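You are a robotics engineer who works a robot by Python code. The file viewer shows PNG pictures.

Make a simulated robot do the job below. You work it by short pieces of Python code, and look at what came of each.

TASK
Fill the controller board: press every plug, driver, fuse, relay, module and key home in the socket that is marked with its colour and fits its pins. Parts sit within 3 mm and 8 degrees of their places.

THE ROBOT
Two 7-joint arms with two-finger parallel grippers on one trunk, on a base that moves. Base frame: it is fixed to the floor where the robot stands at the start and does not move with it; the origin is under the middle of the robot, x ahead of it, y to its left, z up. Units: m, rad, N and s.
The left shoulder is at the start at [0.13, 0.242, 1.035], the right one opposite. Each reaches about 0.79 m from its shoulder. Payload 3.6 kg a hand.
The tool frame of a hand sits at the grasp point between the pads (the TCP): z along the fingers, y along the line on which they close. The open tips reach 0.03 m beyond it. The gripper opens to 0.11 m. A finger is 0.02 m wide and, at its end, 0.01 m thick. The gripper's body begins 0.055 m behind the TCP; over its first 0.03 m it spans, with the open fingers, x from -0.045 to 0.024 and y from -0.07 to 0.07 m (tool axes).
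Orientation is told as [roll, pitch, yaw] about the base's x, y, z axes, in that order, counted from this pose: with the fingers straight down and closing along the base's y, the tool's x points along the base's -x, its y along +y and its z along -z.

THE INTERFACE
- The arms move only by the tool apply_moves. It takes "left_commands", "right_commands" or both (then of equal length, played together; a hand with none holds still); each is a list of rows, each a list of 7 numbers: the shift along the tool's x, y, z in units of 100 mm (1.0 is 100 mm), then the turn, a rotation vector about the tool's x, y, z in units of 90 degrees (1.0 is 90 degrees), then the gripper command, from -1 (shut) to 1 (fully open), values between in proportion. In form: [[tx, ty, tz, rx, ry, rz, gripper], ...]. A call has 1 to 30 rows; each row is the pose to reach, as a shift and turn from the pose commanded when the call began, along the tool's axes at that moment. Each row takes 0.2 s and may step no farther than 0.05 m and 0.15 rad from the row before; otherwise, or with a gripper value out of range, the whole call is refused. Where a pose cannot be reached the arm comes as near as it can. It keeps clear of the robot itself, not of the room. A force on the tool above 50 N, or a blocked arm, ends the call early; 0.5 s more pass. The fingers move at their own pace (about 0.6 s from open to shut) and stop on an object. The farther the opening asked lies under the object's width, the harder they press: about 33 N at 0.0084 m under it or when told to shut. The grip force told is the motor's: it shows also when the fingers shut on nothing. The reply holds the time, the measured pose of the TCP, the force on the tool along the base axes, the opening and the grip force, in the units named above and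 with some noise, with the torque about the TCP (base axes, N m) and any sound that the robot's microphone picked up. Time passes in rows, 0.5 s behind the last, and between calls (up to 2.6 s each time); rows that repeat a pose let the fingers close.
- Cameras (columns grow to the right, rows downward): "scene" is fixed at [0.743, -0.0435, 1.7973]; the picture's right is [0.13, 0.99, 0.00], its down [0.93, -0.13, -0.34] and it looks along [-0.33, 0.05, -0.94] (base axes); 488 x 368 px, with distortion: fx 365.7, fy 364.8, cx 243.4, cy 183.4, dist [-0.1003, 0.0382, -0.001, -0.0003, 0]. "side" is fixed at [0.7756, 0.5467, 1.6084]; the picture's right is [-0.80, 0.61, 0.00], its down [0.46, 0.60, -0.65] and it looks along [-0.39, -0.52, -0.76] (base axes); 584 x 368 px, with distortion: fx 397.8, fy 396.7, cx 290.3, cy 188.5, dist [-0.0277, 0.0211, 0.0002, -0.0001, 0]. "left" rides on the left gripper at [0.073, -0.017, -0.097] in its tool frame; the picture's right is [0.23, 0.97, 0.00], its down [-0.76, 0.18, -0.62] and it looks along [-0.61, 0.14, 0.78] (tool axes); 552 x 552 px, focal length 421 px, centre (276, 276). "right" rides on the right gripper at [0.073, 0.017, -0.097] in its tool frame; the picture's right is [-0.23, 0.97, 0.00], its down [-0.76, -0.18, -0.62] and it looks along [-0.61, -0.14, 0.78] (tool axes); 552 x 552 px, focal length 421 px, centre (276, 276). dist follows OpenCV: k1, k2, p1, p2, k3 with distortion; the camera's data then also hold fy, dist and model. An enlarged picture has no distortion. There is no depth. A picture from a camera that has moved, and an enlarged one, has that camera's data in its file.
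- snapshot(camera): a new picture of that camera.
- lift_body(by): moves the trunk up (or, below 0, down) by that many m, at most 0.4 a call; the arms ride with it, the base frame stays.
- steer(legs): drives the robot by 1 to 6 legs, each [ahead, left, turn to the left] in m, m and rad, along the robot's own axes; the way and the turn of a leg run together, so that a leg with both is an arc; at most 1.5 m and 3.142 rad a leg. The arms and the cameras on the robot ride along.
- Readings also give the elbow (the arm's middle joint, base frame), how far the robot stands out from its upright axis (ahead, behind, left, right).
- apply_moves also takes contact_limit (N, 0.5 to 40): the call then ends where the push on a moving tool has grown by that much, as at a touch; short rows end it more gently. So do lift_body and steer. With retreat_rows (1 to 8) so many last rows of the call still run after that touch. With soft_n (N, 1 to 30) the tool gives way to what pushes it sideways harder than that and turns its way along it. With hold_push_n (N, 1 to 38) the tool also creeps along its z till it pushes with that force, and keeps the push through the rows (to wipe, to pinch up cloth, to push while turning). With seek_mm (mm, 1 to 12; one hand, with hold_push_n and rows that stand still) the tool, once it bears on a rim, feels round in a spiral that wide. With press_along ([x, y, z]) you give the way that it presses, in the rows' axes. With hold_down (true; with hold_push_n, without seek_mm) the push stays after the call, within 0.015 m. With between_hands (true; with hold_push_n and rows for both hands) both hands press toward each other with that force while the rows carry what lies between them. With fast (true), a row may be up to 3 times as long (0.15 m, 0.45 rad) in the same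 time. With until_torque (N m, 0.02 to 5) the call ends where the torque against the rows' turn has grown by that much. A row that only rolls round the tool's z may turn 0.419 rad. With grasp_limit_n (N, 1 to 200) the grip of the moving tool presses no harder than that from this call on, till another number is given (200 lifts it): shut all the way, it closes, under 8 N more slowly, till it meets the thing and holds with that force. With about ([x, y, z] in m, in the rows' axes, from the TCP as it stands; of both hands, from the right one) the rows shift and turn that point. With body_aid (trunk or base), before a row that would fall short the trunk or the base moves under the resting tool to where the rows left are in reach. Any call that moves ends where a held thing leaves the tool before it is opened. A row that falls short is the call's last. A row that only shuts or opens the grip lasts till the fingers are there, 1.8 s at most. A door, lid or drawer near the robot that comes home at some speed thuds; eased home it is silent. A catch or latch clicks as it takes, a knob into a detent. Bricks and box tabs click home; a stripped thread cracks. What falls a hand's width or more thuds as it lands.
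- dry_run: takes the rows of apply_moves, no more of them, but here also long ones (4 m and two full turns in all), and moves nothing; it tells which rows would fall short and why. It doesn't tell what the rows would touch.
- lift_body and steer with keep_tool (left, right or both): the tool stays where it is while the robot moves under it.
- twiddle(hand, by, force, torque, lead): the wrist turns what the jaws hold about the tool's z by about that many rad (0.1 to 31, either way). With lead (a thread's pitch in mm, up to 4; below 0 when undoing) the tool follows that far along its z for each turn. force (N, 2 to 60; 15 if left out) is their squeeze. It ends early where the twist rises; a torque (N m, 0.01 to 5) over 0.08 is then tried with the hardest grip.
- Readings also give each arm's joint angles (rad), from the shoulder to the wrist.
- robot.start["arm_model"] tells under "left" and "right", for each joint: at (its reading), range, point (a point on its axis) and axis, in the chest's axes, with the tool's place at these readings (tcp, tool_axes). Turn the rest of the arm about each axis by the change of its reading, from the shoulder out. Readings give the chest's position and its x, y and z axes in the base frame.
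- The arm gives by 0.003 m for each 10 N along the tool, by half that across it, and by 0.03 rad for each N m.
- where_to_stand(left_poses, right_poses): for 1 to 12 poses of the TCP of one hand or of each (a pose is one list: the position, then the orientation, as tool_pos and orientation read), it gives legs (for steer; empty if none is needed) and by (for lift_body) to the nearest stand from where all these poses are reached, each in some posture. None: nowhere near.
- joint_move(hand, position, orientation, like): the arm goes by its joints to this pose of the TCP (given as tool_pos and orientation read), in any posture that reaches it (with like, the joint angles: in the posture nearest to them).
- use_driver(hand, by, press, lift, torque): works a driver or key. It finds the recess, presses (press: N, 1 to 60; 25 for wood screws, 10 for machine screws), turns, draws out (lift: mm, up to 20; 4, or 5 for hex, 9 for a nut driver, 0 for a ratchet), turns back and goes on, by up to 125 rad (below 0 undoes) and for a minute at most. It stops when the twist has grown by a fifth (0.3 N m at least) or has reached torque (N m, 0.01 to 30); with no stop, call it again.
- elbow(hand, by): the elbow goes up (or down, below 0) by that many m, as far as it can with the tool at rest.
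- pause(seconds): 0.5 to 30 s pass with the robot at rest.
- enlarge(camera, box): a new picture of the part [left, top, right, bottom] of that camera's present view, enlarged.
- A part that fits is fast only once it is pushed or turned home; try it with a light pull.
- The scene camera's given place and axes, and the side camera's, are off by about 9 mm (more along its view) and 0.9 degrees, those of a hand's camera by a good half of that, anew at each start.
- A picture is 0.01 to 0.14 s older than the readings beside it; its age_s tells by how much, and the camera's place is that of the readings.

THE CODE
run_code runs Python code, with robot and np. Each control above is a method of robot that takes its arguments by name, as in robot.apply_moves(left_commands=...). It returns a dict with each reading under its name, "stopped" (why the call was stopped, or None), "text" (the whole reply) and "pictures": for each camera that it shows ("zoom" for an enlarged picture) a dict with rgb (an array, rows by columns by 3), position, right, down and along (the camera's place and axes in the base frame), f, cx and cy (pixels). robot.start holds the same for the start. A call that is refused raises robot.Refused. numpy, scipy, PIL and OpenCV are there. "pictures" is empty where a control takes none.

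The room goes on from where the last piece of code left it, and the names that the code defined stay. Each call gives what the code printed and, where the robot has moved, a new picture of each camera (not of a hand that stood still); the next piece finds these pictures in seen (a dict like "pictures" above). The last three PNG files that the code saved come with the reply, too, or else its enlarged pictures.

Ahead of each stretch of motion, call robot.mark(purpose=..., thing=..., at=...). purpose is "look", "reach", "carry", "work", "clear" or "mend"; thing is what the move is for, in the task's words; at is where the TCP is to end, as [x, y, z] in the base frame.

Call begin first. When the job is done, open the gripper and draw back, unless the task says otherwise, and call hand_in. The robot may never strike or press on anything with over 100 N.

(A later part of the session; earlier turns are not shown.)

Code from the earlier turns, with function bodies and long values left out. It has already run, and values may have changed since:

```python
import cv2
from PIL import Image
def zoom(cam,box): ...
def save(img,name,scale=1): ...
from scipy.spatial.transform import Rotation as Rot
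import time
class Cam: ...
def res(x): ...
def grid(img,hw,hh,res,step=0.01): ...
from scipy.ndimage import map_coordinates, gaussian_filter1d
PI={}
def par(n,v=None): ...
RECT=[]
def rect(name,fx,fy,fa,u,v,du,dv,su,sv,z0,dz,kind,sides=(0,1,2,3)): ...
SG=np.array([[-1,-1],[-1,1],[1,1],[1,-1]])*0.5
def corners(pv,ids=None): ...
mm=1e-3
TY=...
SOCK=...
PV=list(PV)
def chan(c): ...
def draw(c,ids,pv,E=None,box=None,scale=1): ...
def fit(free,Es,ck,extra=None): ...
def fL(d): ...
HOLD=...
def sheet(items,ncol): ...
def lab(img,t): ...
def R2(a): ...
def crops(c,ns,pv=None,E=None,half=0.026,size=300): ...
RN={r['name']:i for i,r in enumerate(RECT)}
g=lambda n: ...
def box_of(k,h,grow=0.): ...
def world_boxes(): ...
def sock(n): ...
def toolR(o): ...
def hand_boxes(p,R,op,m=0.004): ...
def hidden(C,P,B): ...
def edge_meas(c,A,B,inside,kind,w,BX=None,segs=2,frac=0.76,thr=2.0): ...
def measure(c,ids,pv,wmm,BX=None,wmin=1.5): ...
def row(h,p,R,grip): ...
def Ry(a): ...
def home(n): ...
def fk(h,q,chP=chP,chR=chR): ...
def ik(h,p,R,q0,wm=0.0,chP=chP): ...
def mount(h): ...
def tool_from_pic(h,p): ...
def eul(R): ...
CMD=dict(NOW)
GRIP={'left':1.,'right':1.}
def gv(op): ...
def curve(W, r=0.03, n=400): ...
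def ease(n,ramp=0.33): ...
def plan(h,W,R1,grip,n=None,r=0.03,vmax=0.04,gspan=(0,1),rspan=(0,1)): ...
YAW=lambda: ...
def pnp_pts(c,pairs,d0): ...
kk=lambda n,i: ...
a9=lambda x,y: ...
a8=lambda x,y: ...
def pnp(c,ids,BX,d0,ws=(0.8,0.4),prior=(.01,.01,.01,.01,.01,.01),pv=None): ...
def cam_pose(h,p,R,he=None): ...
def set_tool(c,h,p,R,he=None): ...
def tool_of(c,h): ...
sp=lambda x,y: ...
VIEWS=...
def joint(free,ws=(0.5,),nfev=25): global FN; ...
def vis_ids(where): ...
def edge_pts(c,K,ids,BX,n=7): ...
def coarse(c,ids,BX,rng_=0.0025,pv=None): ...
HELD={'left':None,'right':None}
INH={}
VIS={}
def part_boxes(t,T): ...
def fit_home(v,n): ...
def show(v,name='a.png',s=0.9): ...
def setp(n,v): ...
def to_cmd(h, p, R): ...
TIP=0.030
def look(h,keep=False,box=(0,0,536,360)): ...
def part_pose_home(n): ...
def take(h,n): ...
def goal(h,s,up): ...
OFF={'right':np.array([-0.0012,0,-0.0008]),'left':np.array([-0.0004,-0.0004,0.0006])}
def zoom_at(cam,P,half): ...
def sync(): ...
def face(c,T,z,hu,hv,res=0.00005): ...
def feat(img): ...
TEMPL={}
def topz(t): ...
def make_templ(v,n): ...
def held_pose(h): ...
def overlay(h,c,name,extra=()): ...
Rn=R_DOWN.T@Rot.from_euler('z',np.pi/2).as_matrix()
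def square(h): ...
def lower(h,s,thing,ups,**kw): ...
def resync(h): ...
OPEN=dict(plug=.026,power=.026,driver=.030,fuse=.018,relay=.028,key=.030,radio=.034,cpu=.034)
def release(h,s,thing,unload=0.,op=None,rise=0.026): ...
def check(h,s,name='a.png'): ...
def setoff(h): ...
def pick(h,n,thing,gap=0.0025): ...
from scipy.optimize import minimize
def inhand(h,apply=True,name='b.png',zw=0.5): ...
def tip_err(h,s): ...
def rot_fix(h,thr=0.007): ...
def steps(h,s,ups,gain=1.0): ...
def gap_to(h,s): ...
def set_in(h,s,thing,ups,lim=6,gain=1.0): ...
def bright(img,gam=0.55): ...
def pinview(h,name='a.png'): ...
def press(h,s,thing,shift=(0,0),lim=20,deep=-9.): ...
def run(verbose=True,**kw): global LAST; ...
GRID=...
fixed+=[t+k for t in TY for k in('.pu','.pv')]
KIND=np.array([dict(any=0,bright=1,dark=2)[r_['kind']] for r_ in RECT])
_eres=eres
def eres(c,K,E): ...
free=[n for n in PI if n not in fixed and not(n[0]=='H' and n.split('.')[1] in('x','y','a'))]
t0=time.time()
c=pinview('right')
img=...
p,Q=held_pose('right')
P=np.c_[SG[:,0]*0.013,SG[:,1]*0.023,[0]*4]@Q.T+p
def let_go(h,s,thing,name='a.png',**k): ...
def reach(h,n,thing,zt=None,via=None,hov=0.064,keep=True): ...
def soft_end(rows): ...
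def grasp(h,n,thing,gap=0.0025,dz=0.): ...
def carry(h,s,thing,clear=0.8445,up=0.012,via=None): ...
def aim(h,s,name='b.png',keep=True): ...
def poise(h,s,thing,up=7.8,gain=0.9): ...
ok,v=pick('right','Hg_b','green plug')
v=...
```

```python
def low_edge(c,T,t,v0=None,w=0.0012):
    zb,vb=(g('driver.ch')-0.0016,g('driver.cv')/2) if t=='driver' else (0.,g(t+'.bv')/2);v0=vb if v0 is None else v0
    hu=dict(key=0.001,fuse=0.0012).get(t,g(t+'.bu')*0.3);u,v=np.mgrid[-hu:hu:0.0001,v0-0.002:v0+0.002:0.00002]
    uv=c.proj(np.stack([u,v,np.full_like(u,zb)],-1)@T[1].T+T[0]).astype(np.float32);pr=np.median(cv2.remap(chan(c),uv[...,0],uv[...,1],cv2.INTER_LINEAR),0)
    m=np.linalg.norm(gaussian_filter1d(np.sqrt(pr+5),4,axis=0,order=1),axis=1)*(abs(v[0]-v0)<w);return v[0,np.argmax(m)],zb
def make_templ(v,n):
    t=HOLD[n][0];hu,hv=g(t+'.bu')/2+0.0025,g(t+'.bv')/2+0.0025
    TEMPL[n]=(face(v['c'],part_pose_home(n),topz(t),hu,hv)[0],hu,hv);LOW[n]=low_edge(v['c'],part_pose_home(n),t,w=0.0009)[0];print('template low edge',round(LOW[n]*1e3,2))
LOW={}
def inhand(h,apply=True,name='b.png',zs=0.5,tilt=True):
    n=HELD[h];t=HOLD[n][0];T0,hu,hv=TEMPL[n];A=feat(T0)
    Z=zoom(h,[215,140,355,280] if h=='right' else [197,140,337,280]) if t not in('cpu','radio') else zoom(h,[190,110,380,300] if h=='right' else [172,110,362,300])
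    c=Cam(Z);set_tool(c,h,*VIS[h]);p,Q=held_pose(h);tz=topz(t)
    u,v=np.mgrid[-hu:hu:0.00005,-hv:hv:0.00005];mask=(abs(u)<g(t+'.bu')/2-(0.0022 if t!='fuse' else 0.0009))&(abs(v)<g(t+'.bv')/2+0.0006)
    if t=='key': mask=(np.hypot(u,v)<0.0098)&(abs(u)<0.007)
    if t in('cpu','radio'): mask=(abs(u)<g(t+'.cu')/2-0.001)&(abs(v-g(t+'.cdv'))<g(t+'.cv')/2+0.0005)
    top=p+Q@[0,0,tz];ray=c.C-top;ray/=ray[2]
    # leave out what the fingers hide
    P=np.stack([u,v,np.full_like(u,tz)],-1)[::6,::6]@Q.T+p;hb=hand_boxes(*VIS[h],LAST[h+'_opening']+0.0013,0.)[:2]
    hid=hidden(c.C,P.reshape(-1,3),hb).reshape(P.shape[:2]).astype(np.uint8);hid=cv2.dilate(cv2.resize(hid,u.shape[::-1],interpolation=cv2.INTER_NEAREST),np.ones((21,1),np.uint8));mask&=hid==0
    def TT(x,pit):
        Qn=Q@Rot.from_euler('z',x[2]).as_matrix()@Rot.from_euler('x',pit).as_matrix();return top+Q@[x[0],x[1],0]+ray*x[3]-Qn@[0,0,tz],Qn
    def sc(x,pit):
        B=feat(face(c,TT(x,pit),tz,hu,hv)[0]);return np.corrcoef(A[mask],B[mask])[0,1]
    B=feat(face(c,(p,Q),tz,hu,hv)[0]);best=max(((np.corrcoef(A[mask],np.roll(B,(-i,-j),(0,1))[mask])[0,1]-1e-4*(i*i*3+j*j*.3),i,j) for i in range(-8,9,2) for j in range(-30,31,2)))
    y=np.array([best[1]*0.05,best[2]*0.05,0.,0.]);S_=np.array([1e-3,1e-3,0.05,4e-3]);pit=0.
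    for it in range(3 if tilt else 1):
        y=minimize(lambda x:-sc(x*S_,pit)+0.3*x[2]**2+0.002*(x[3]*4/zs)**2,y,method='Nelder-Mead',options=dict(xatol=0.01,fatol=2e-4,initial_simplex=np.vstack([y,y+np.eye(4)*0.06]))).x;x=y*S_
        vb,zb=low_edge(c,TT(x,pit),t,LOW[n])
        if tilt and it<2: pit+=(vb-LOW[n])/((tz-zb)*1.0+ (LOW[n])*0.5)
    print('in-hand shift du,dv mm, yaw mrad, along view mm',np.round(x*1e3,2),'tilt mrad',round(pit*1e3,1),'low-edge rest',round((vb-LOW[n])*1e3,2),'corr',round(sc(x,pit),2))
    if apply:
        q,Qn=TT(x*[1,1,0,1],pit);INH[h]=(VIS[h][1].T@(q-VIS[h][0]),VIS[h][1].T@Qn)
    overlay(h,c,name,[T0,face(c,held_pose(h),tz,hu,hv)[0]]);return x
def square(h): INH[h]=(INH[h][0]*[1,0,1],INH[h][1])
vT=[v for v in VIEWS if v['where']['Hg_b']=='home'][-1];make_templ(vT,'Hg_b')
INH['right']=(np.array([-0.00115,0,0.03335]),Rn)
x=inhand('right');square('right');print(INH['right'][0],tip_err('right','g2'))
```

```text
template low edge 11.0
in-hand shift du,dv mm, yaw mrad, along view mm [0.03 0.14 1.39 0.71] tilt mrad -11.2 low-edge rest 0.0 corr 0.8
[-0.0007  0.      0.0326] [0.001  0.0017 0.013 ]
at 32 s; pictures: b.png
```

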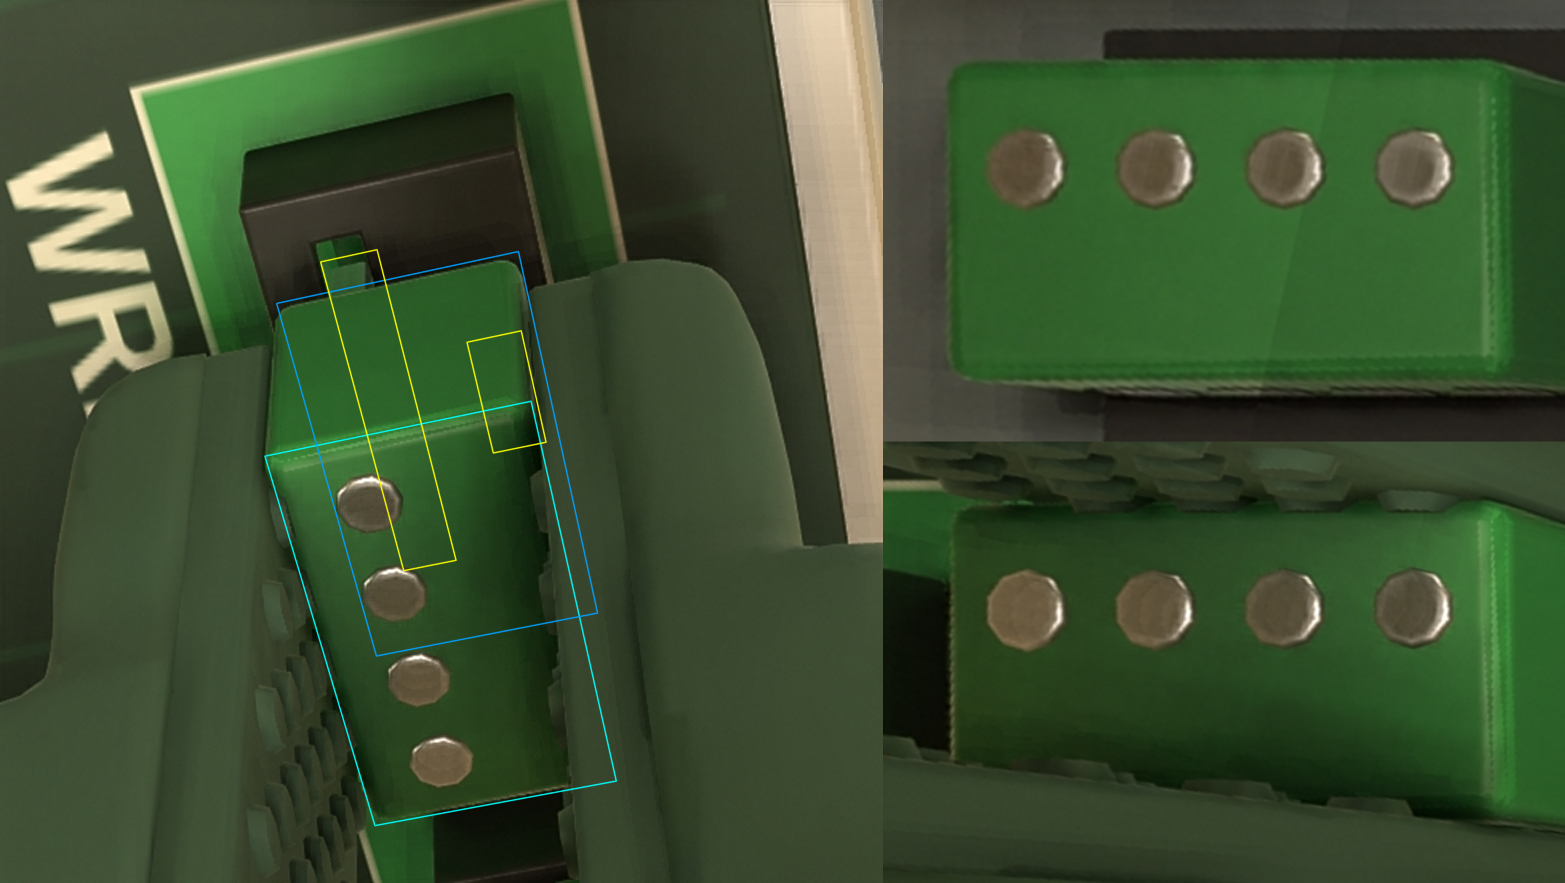

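```python
def press(h,s,thing,gain=0.8,lim=24,deep=-7.5,shift=(0,0)):
    e=tip_err(h,s);u0=e[2]*1e3;ups=[u for u in (7.2,6.0,4.5,2.5,0,-2.5,-5) if u<u0-0.3]+[deep]
    rows=[row(h,CMD[h][0]+np.r_[-e[:2]*gain+shift,up*1e-3-e[2]],CMD[h][1],-1.) for up in ups];oz=(VIS[h][0]-CMD[h][0])[2]
    robot.mark(purpose='work',thing=thing,at=[float(x) for x in goal(h,s,0)[0]]);r=run(**{h:rows},contact_limit=lim)
    e=gap_to(h,s)
    if r['stopped']: CMD[h]=(np.r_[CMD[h][0][:2],VIS[h][0][2]-OFF[h][2]],CMD[h][1])
    return e,r,('snap' in r['text'] or 'click' in r['text']) and e[2]<0.0008
e,r=poise('right','g2','green plug');pinview('right')
```

```text
right t 32.8 rows 3 read-cmd [-1.5  2.  -1.1] F [-0.3, -0.3, 1.4] T [-0.01, 0.01, -0.01] op 0.0118 gf 33.1
right vis [605.   -11.14 867.95] [    0.3     0.4 -1514.3] vis-odo [-0.15  0.03 -0.4   0.49  0.69 -0.55] vis-cmd [-1.12  1.02 -1.77] n 240 med 0.031 in 0.94
pins minus slots (u,v), height over seat, mm [0.07 0.4  7.67]
at 33 s; pictures: scene, right, side, a.png
```

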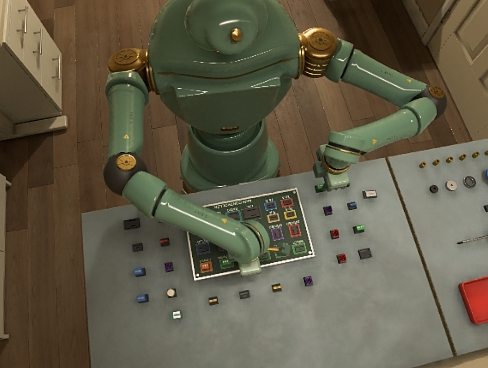

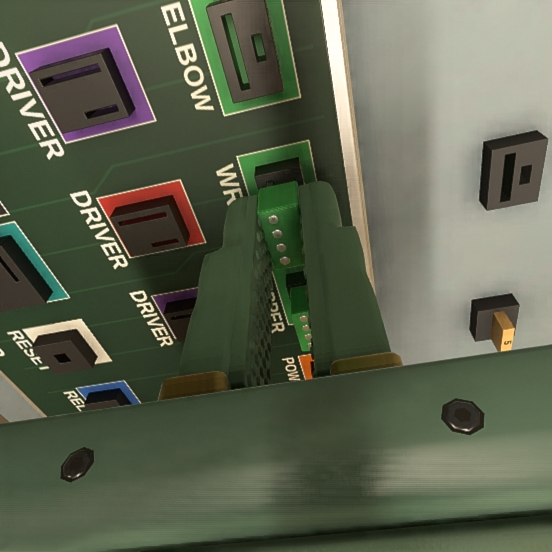

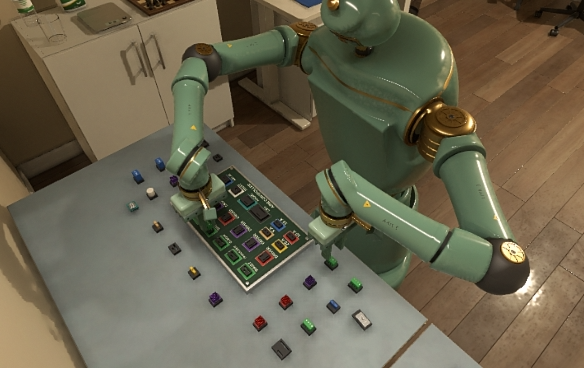

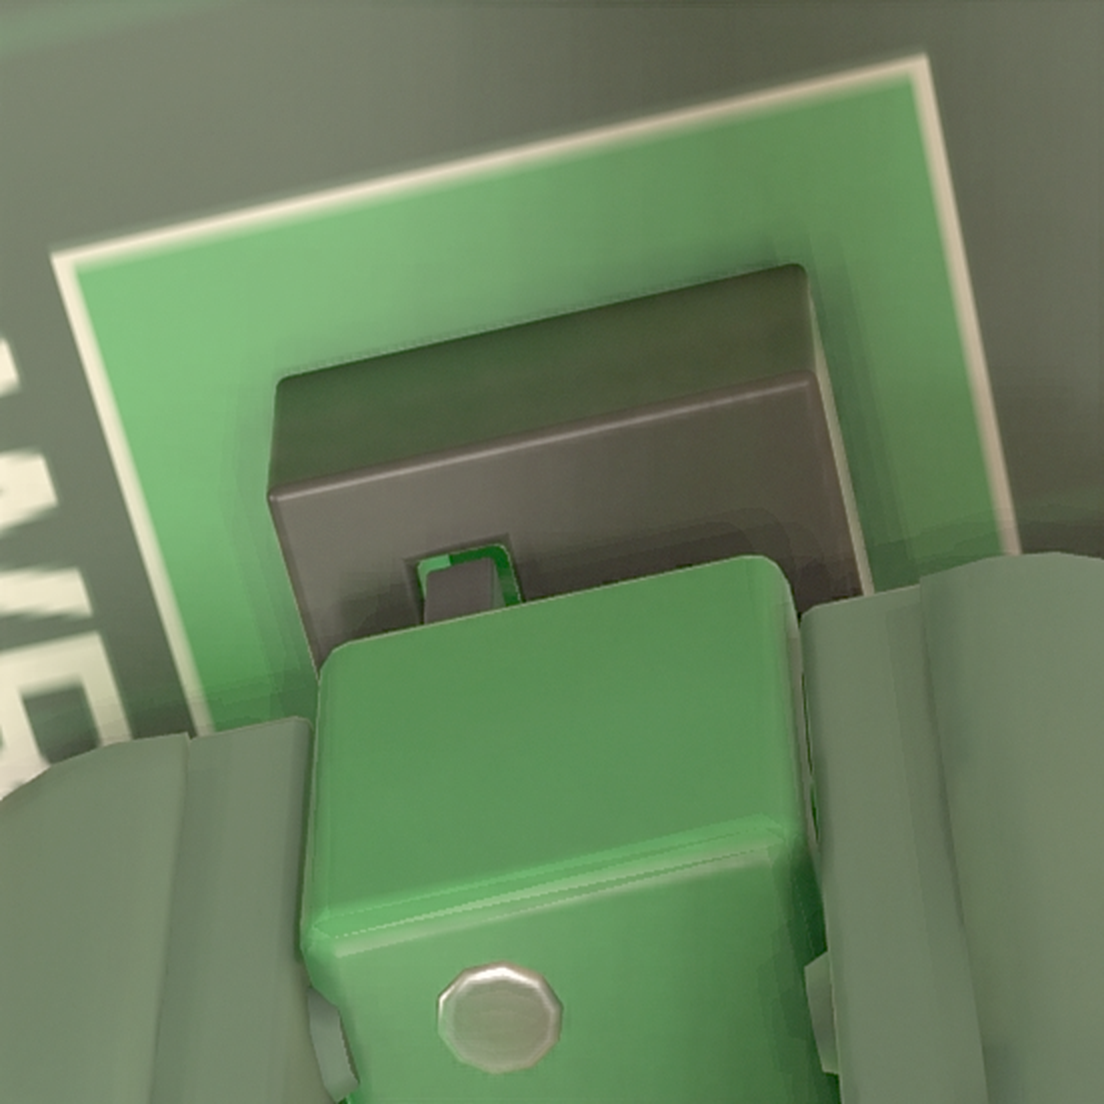

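```python
e,r,ok=press('right','g2','green plug')
if ok:
    let_go('right','g2','green plug')
    v=reach('right','Hp_a','purple driver',zt=0.892);show(v,'b.png',0.6)
```

```text
right t 34.7 rows 8 read-cmd [-1.   0.9  5.5] F [1.5, 0.7, 18.4] T [0.08, -0.08, -0.02] op 0.0118 gf 33.1
   >> ['heard: snap']
right vis [604.74 -12.   860.57] [    8.4     6.  -1513.3] vis-odo [-0.28 -0.16  0.47  0.61  0.65  1.51] vis-cmd [-1.35  0.47  6.02] n 211 med 0.033 in 0.94
pins minus slots (u,v), height over seat, mm [ 0.08 -0.23  0.28]
right t 36.3 rows 5 read-cmd [-1.   1.9 -2.2] F [0.3, 1.3, 0.8] T [0.04, -0.01, 0.03] op 0.0261 gf 0.0
right vis [605.57 -11.39 885.28] [   -0.8     6.7 -1512.9] vis-odo [-0.51 -0.31 -0.05  1.15  1.38  1.44] vis-cmd [-0.52  1.09 -2.44] n 274 med 0.033 in 0.91
right t 38.7 rows 11 read-cmd [ 0.5  1.4 -3.9] F [-0.1, -0.5, -0.2] T [0.04, 0.01, 0.0] op 0.0298 gf 0.1
right vis [ 595.65 -220.21  872.31] [    1.6    -0.7 -1512.1] vis-odo [-0.75  0.23  0.76  0.26 -0.11 -0.21] vis-cmd [ 0.    0.   -2.66] n 100 med 0.031 in 0.91
template low edge 7.68
at 39 s; pictures: scene, right, side, a.png, b.png
```

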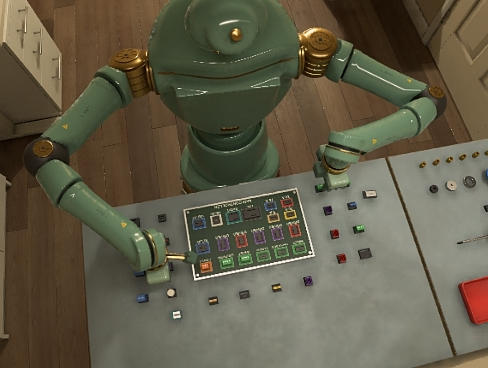

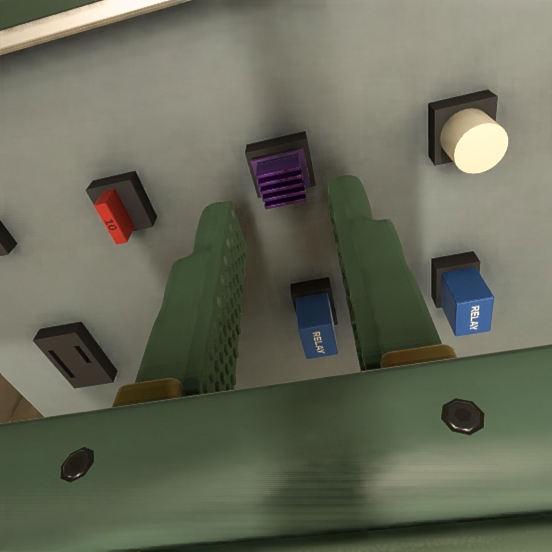

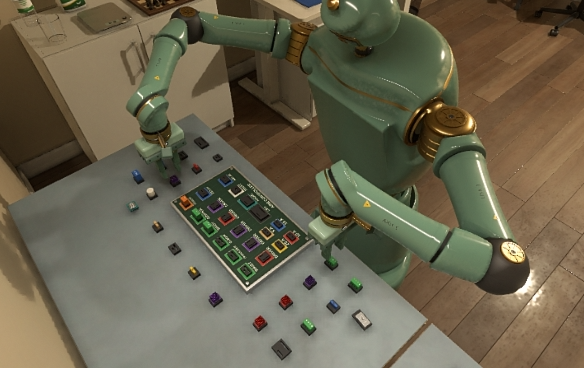

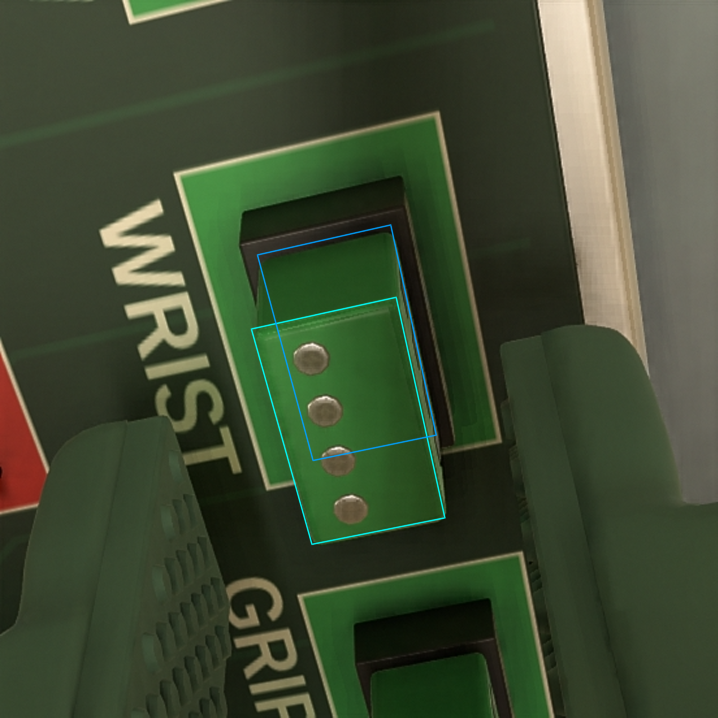

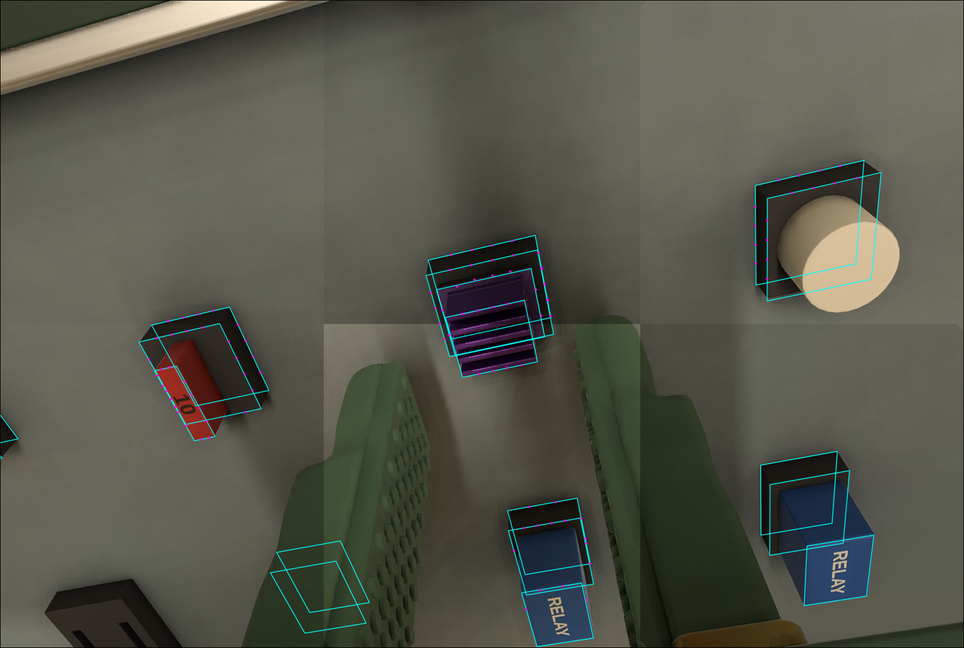

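```python
v=look('left',keep=True);setoff('left');make_templ(v,'Hg_c');show(v,'a.png',0.6)
ok,v=pick('left','Hg_c','green plug')
if ok:
    r=carry('left','g3','green plug',clear=0.829);v,e=aim('left','g3');show(v,'c.png',0.7)
```

```text
left vis [427.88 232.19 885.49] [   -1.5     3.  -1508.5] vis-odo [-0.52 -0.78  0.15 -0.12 -0.3  -0.14] vis-cmd [-0.57 -0.83  0.71] n 85 med 0.03 in 0.94
template low edge 11.04
left t 40.5 rows 6 read-cmd [ 0.6 -0.5 -0.4] F [0.0, -0.9, -0.9] T [0.03, 0.03, -0.01] op 0.0116 gf 32.9
left vis [429.42 233.85 840.25] [   -5.3     2.8 -1509.5] vis-odo [ 0.17 -0.02  0.22  0.7  -0.01  0.84] vis-cmd [ 0.55 -0.47 -0.07] n 50 med 0.029 in 0.92
in hand [-0.38  0.   31.73]
grasp ok True off target mm [ 1.12  0.36 -0.78]
left t 43.6 rows 15 read-cmd [ 1.8 -0.4 -1.4] F [-0.5, -0.3, 0.4] T [-0.01, 0.02, 0.0] op 0.0116 gf 33.0
left vis [603.43  38.62 870.53] [    0.9     5.3 -1509.8] vis-odo [-0.79  0.36  0.41  1.4   1.    0.57] vis-cmd [ 0.79 -0.19 -0.91] n 233 med 0.065 in 0.82
Traceback (most recent call last):
  File "code46", line 5, in <module>
    r=carry('left','g3','green plug',clear=0.829);v,e=aim('left','g3');show(v,'c.png',0.7)
                                                      ~~~^^^^^^^^^^^^^
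  File "code42", line 16, in aim
    v=look(h,keep=keep);x=inhand(h,name=name,zw=0.75);square(h);e=Rot.from_euler('z',g('ba')).as_matrix().T@tip_err(h,s);setoff(h)
                          ~~~~~~^^^^^^^^^^^^^^^^^^^^^
TypeError: inhand() got an unexpected keyword argument 'zw'. Did you mean 'zs'?
at 44 s; pictures: scene, left, side, a.png
```

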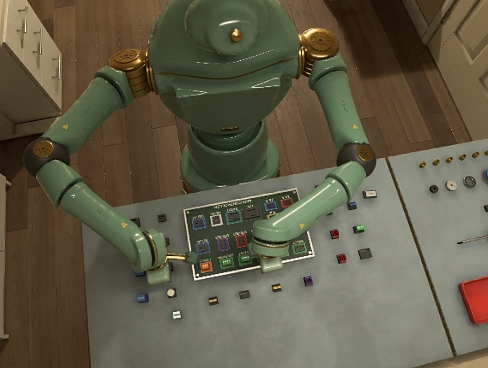

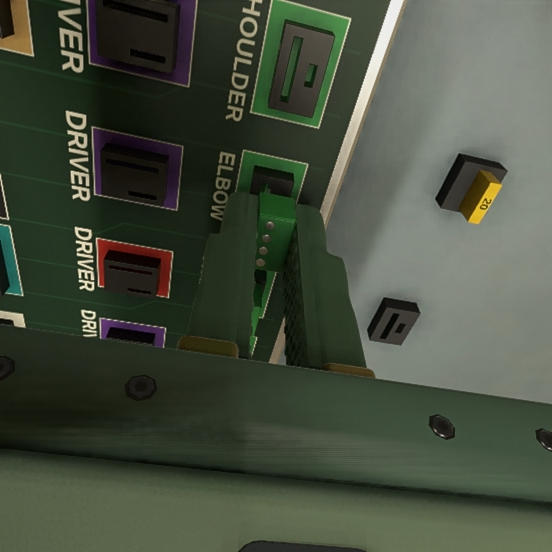

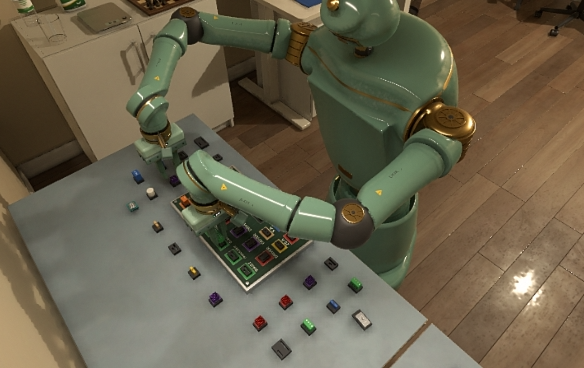

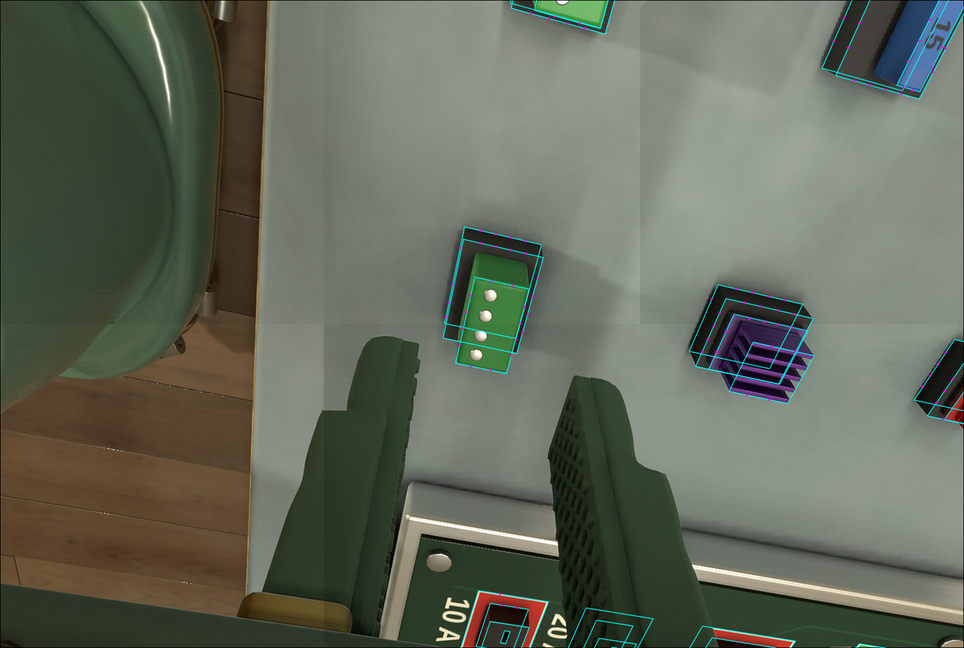

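```python
def aim(h,s,name='b.png',keep=True):
    v=look(h,keep=keep);x=inhand(h,name=name);square(h);e=Rot.from_euler('z',g('ba')).as_matrix().T@tip_err(h,s);setoff(h)
    print('in hand',np.round(INH[h][0]*1e3,2),'pins minus slots',np.round(e*1e3,2));return v,e
import io,contextlib
def refit(ws=(0.4,),n=8):
    b=io.StringIO()
    with contextlib.redirect_stdout(b): joint(free,ws,n)
    sync();print(b.getvalue()[b.getvalue().index('HE {'):])
    for v in VIEWS: v['c']._g=None
t0=time.time();refit();print(time.time()-t0,len(VIEWS))
v,e=aim('left','g3',keep=False);show(v,'c.png',0.8)
```

```text
HE {'right': array([-0.0036, -0.0012,  0.0012, -0.0026, -0.0011,  0.0052]), 'left': array([-0.0052,  0.0001,  0.0062,  0.0015, -0.0016, -0.0098])} FN [0.0098 0.0041 0.0297] [ 0.0193  0.0085  0.0019 -0.0005  0.0118 -0.0087] [ 0.0012 -0.0107  0.0156  0.0047  0.0008 -0.0029]
{'bx': 532.32, 'by': 5.34, 'ba': 58.2, 'bz': 819.71, 'sh': 7.77, 'hz': 808.38, 'hh': -8.55, 'g5.v': 128.0, 'power.v': -128.0}

45.7318696975708 14
left vis [603.63  38.67 870.37] [    1.2     5.  -1510.1] vis-odo [-0.59  0.41  0.24  1.14  0.64  0.27] vis-cmd [ 0.99 -0.14 -1.07] n 233 med 0.029 in 0.84
in-hand shift du,dv mm, yaw mrad, along view mm [ 0.22 -0.45  4.87  0.65] tilt mrad -1.9 low-edge rest 0.0 corr 0.73
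in hand [-0.42  0.   31.08] pins minus slots [ 1.43  0.88 11.81]
at 44 s; pictures: b.png, c.png
```

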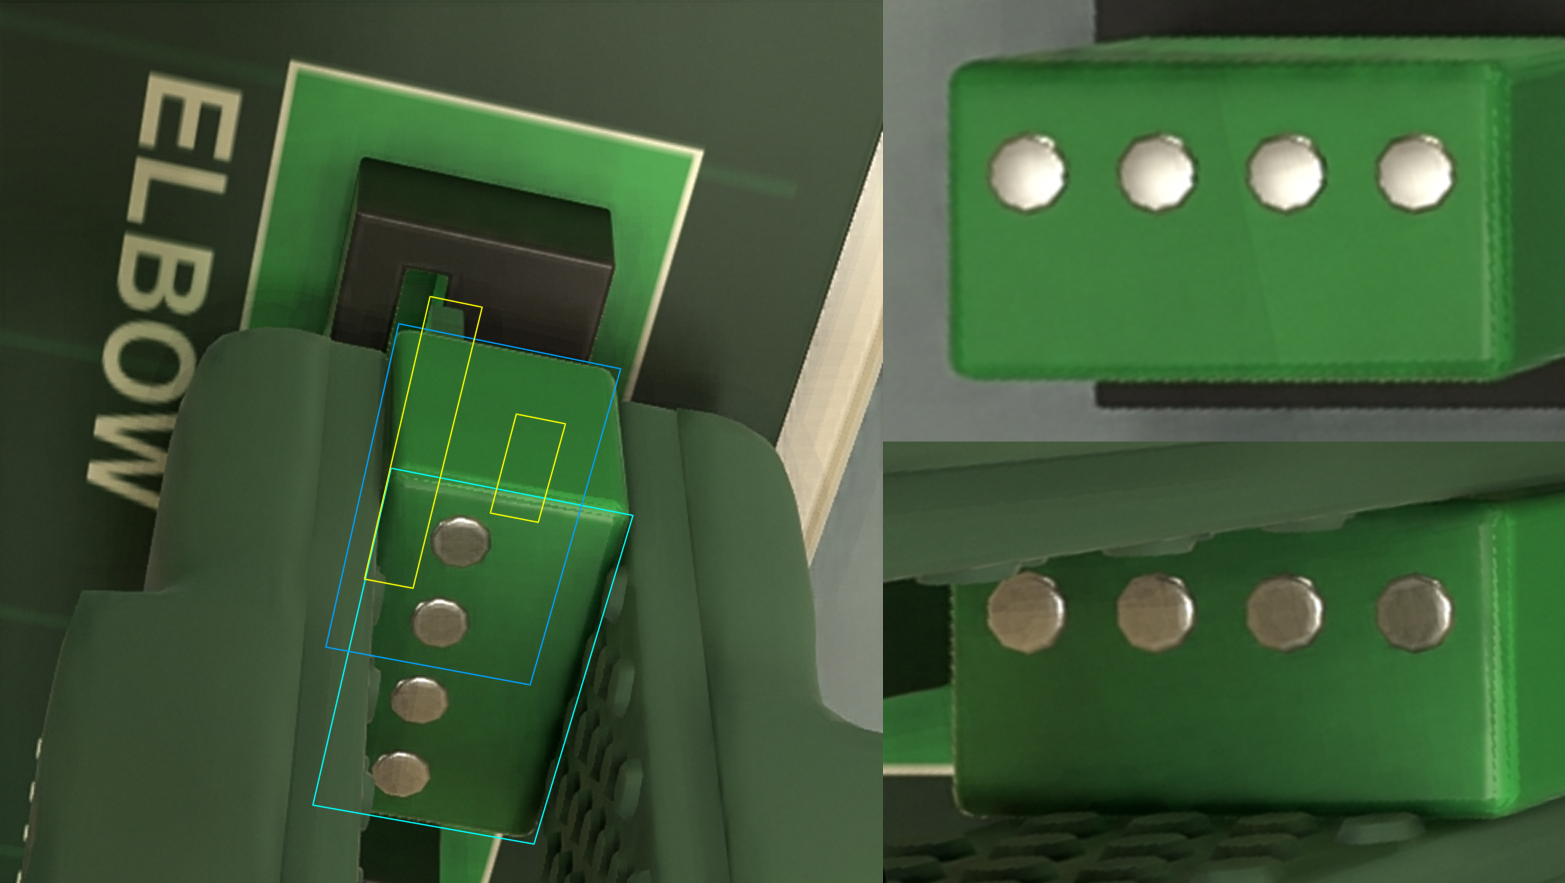

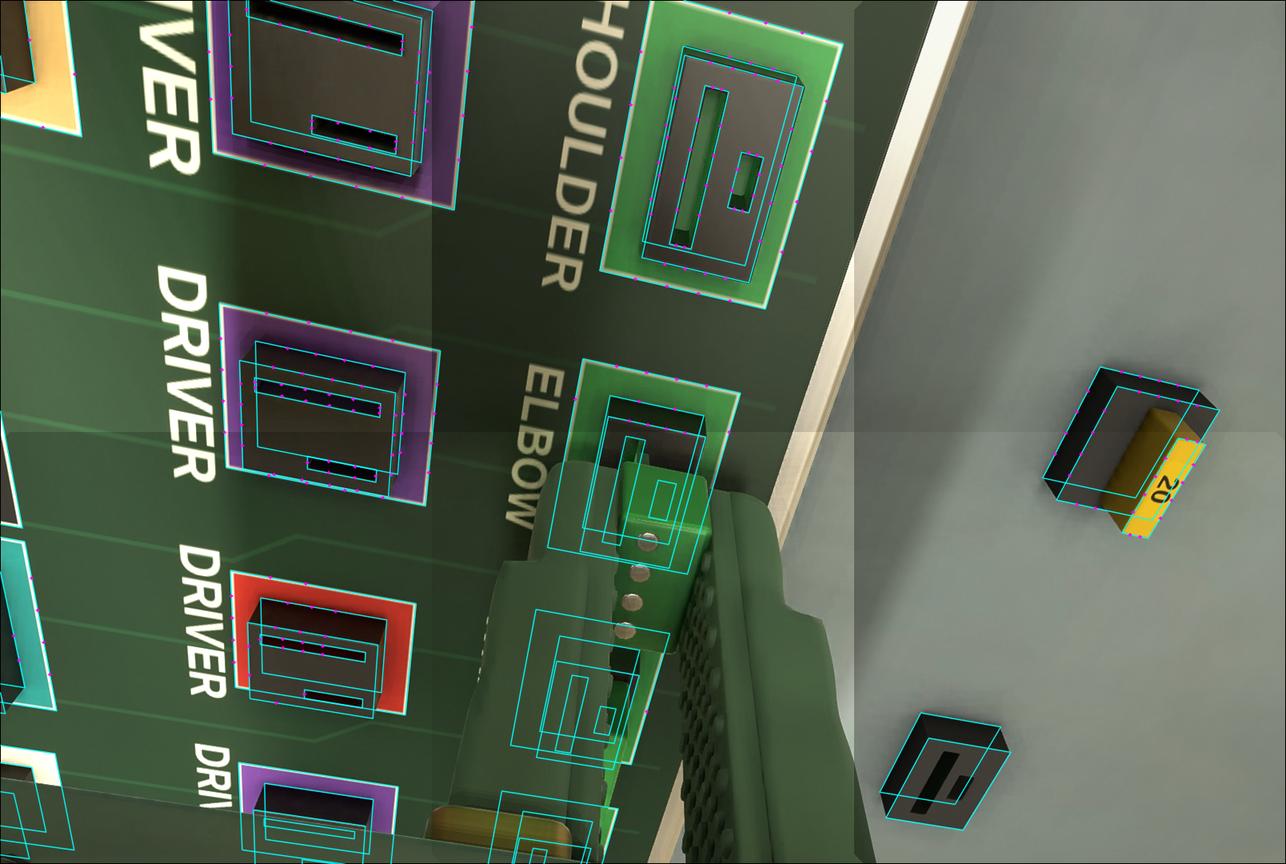

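```python
def seat(h,s,thing,tol=0.0007,**k):
    e,r=poise(h,s,thing);c=pinview(h,'c.png');save(bright(c.rgb),'c.png',1)
    if r['stopped'] or abs(e[:2]).max()>tol: print('NOT lined up');return False
    e,r,ok=press(h,s,thing,**k);print('seated',ok);return ok
if seat('left','g3','green plug'):
    let_go('left','g3','green plug')
    v=reach('left','Hg_d','green plug',zt=0.892);show(v,'b.png',0.6)
```

```text
left t 44.4 rows 3 read-cmd [0.7 0.4 0.7] F [0.2, 0.8, -0.4] T [0.0, 0.02, -0.02] op 0.0116 gf 33.4
left vis [602.84  37.78 867.53] [    0.5     4.5 -1510. ] vis-odo [ 0.77 -0.03 -0.5   0.86  0.14 -1.04] vis-cmd [ 1.43 -0.16  0.1 ] n 227 med 0.029 in 0.83
pins minus slots (u,v), height over seat, mm [0.56 0.02 8.98]
left t 46.3 rows 8 read-cmd [0.7 1.  8. ] F [4.9, 0.5, 19.5] T [0.01, -0.16, 0.0] op 0.0115 gf 33.7
   >> ['heard: snap']
left vis [602.09  37.58 858.75] [   10.8     1.  -1508.5] vis-odo [ 0.27 -0.83  0.02  0.54 -0.17 -1.43] vis-cmd [ 1.13 -0.32  7.8 ] n 221 med 0.027 in 0.84
pins minus slots (u,v), height over seat, mm [ 0.18 -0.27  0.2 ]
seated True
left t 47.9 rows 5 read-cmd [ 0.6  0.5 -1.2] F [-0.1, -0.9, 0.9] T [-0.01, -0.02, 0.07] op 0.0259 gf 0.1
left vis [602.32  37.56 883.85] [    2.7     2.7 -1507.9] vis-odo [ 0.08  0.08  0.03  1.25 -0.73 -0.18] vis-cmd [ 1.37 -0.34 -0.7 ] n 252 med 0.023 in 0.88
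left t 51.1 rows 15 read-cmd [-1.7  1.9  1. ] F [0.6, 0.7, 0.2] T [0.0, 0.0, -0.03] op 0.0259 gf 0.1
left vis [421.11 308.49 875.26] [   -0.2     2.2 -1516.6] vis-odo [ 0.03 -1.56  0.36 -0.64 -0.83 -0.64] vis-cmd [-1.73 -0.15  2.17] n 97 med 0.029 in 0.96
template low edge 10.96
at 51 s; pictures: scene, left, side, c.png, a.png, b.png
```

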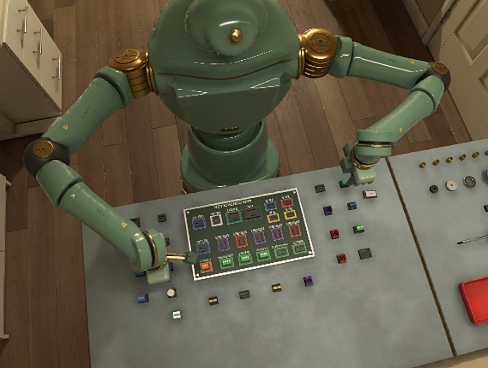

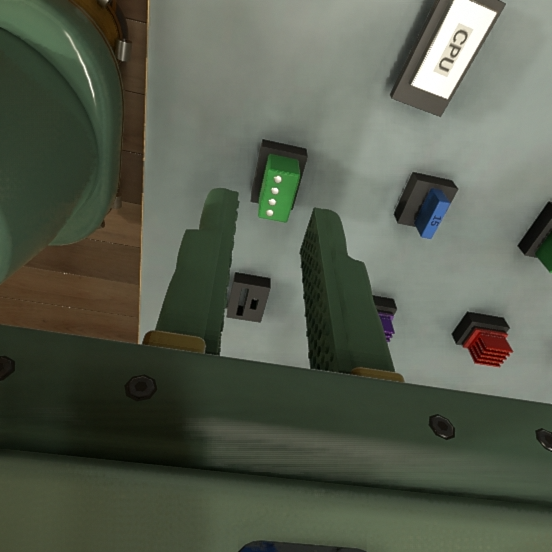

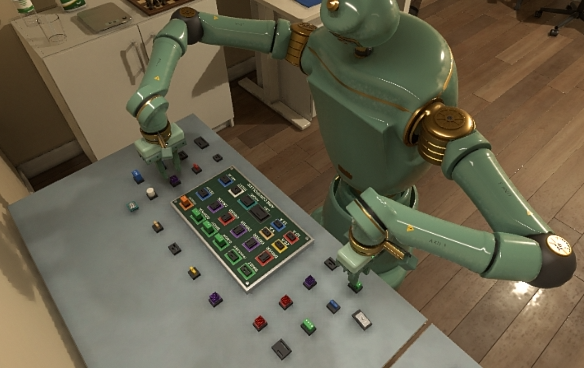

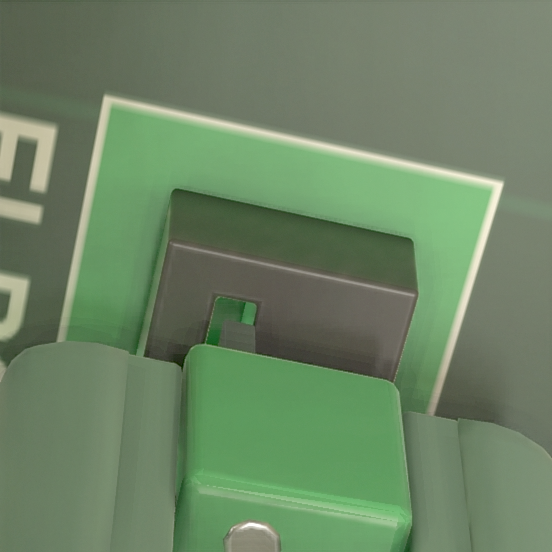

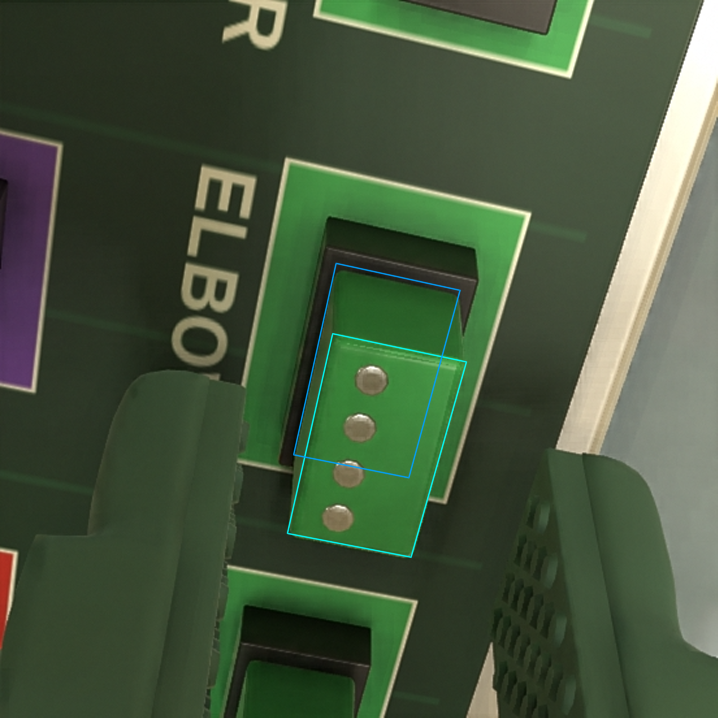

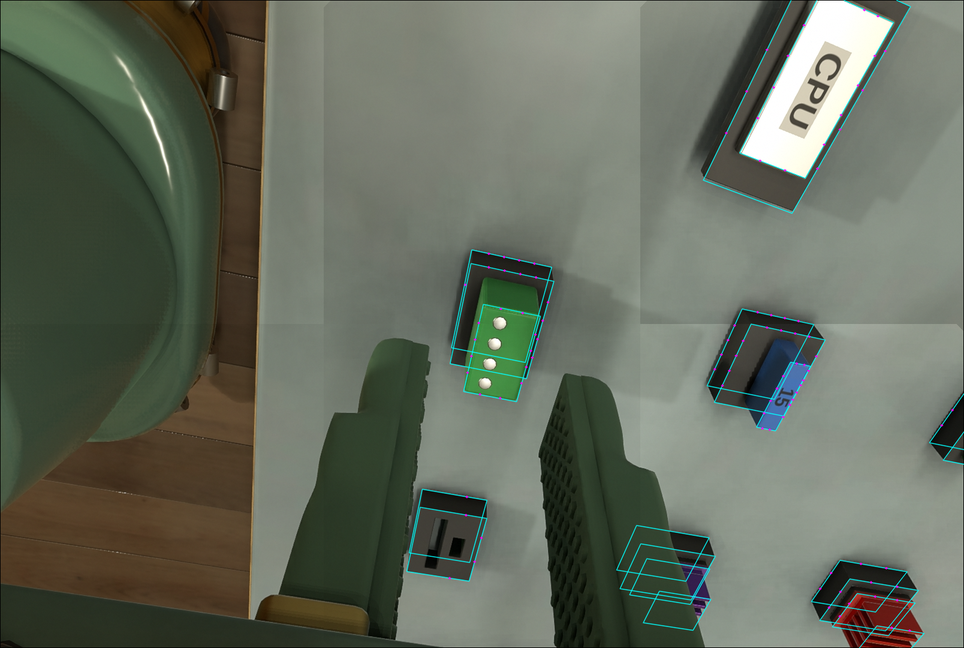

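```python
def fetch(h,n,s,thing,gap=0.0025,clear=0.829,via=None):
    ok,v=pick(h,n,thing,gap)
    if not ok: show(v,'a.png',0.7);return False
    r=carry(h,s,thing,clear=clear,via=via)
    if r['stopped']: return False
    v,e=aim(h,s);im=Image.open('b.png');im.resize((im.width*6//10,im.height*6//10),Image.LANCZOS).save('b.png')
    return abs(e[:2]).max()<0.004 and e[2]>0.0085
if fetch('left','Hg_d','g4','green plug') and seat('left','g4','green plug'):
    let_go('left','g4','green plug')
    v=reach('left','Hg_e','green plug',zt=0.892)
```

```text
left t 52.9 rows 6 read-cmd [-1.1  1.1  0.7] F [0.2, 0.0, 0.5] T [-0.02, 0.02, -0.02] op 0.0117 gf 32.7
left vis [425.44 308.71 840.84] [   -2.4    -7.5 -1516.3] vis-odo [ 0.63  0.02 -0.5  -0.25 -0.22  0.23] vis-cmd [-0.49  0.27  0.69] n 61 med 0.069 in 0.85
in hand [-0.11  0.   32.46]
grasp ok True off target mm [ 1.24  0.42 -0.05]
left t 56.5 rows 16 read-cmd [-1.1  0.4 -1.3] F [-0.1, -0.7, 0.3] T [-0.01, 0.03, 0.02] op 0.0116 gf 32.7
left vis [600.53  86.8  870.05] [   -0.9    -1.5 -1515.5] vis-odo [ 0.13 -0.64  0.2  -0.09 -0.18 -0.11] vis-cmd [-0.6  -0.83 -1.19] n 262 med 0.044 in 0.82
in-hand shift du,dv mm, yaw mrad, along view mm [ 0.12 -0.21  2.47  0.28] tilt mrad 3.7 low-edge rest 0.0 corr 0.75
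in hand [-0.07  0.   32.18] pins minus slots [ 1.05 -0.75 10.39]
left t 57.3 rows 3 read-cmd [-0.1  0.1 -0.5] F [-0.1, -0.3, -0.2] T [-0.02, 0.02, 0.05] op 0.0116 gf 32.7
left vis [600.35  88.09 869.22] [   -1.4    -2.  -1515.1] vis-odo [ 0.26 -0.47  0.11  0.65 -0.73 -0.09] vis-cmd [ 0.2  -0.16  0.57] n 259 med 0.035 in 0.86
pins minus slots (u,v), height over seat, mm [0.93 0.53 9.56]
NOT lined up
at 57 s; pictures: scene, left, side, b.png, c.png
```

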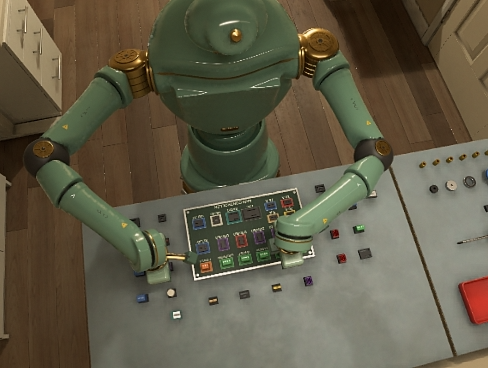

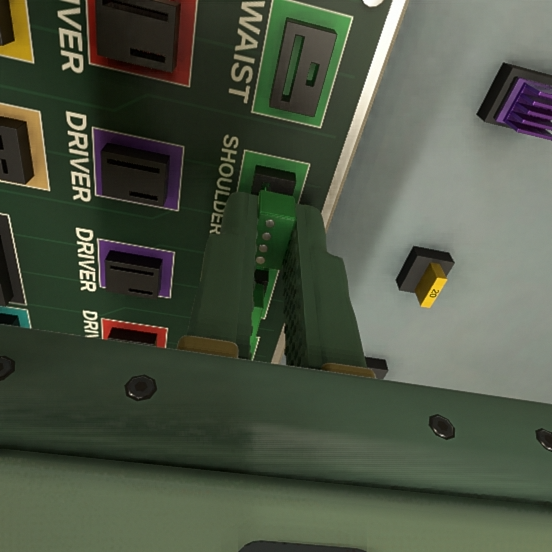

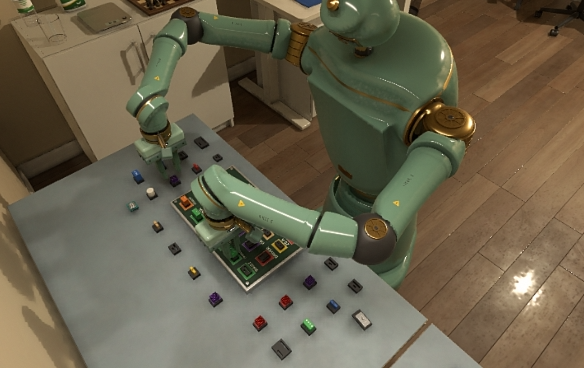

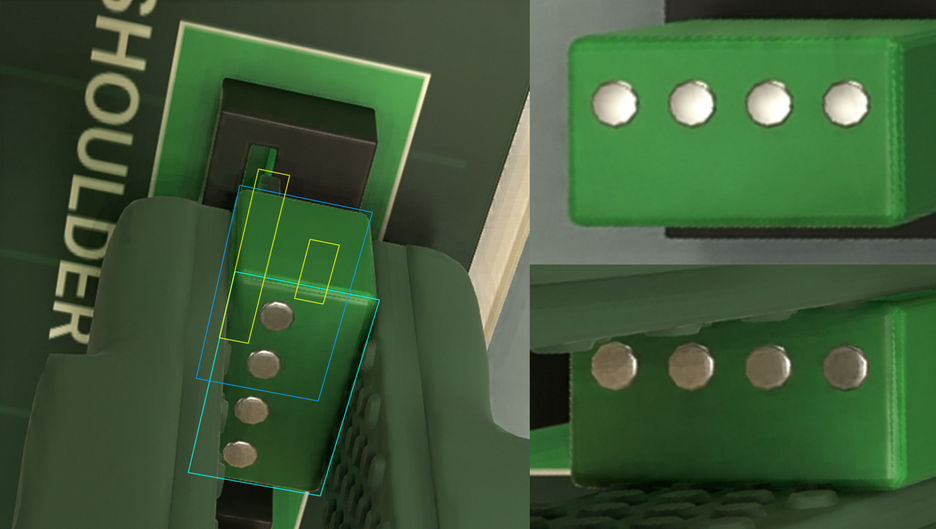

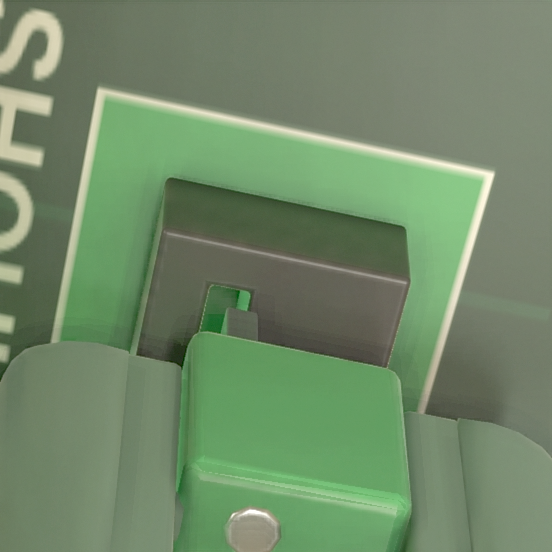

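```python
if seat('left','g4','green plug'):
    let_go('left','g4','green plug')
    v=reach('left','Hg_e','green plug',zt=0.892)
```

```text
left t 58.1 rows 3 read-cmd [ 0.1 -0.   0.5] F [1.0, -0.1, 0.7] T [0.01, -0.01, 0.01] op 0.0116 gf 32.9
left vis [599.65  86.99 867.7 ] [   -0.4    -1.8 -1515. ] vis-odo [ 0.19 -0.1  -0.06  0.57  0.31 -0.36] vis-cmd [ 0.3  -0.74  0.81] n 256 med 0.038 in 0.84
pins minus slots (u,v), height over seat, mm [ 0.2  -0.52  8.04]
left t 60.1 rows 8 read-cmd [1.3 0.5 8. ] F [-2.1, 0.8, 18.4] T [-0.04, 0.02, -0.02] op 0.0116 gf 32.7
   >> ['heard: snap']
left vis [599.48  88.02 860.02] [    1.8    -5.7 -1516. ] vis-odo [-0.33  0.09  0.34  0.49  0.71  1.13] vis-cmd [ 0.32 -0.12  8.67] n 244 med 0.051 in 0.82
pins minus slots (u,v), height over seat, mm [0.18 0.36 0.36]
seated True
left t 61.9 rows 5 read-cmd [ 0.8  0.6 -0.4] F [0.5, -0.8, 0.5] T [0.01, 0.02, -0.04] op 0.0257 gf 0.1
left vis [600.83  88.3  884.14] [    0.5     0.1 -1515.5] vis-odo [ 0.23 -0.33  0.32  0.1  -0.36  0.05] vis-cmd [ 1.67  0.17 -0.39] n 287 med 0.037 in 0.91
left t 64.6 rows 12 read-cmd [-1.8  0.9  0.5] F [0.4, -0.7, 0.1] T [0.02, 0.02, 0.03] op 0.0257 gf 0.0
left vis [560.73 315.79 874.2 ] [   -0.2    -3.7 -1508. ] vis-odo [-0.04 -1.09  0.59  0.31  0.09 -0.11] vis-cmd [-1.6  -0.44  1.43] n 83 med 0.031 in 0.98
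template low edge 11.02
at 65 s; pictures: scene, left, side, c.png, a.png
```

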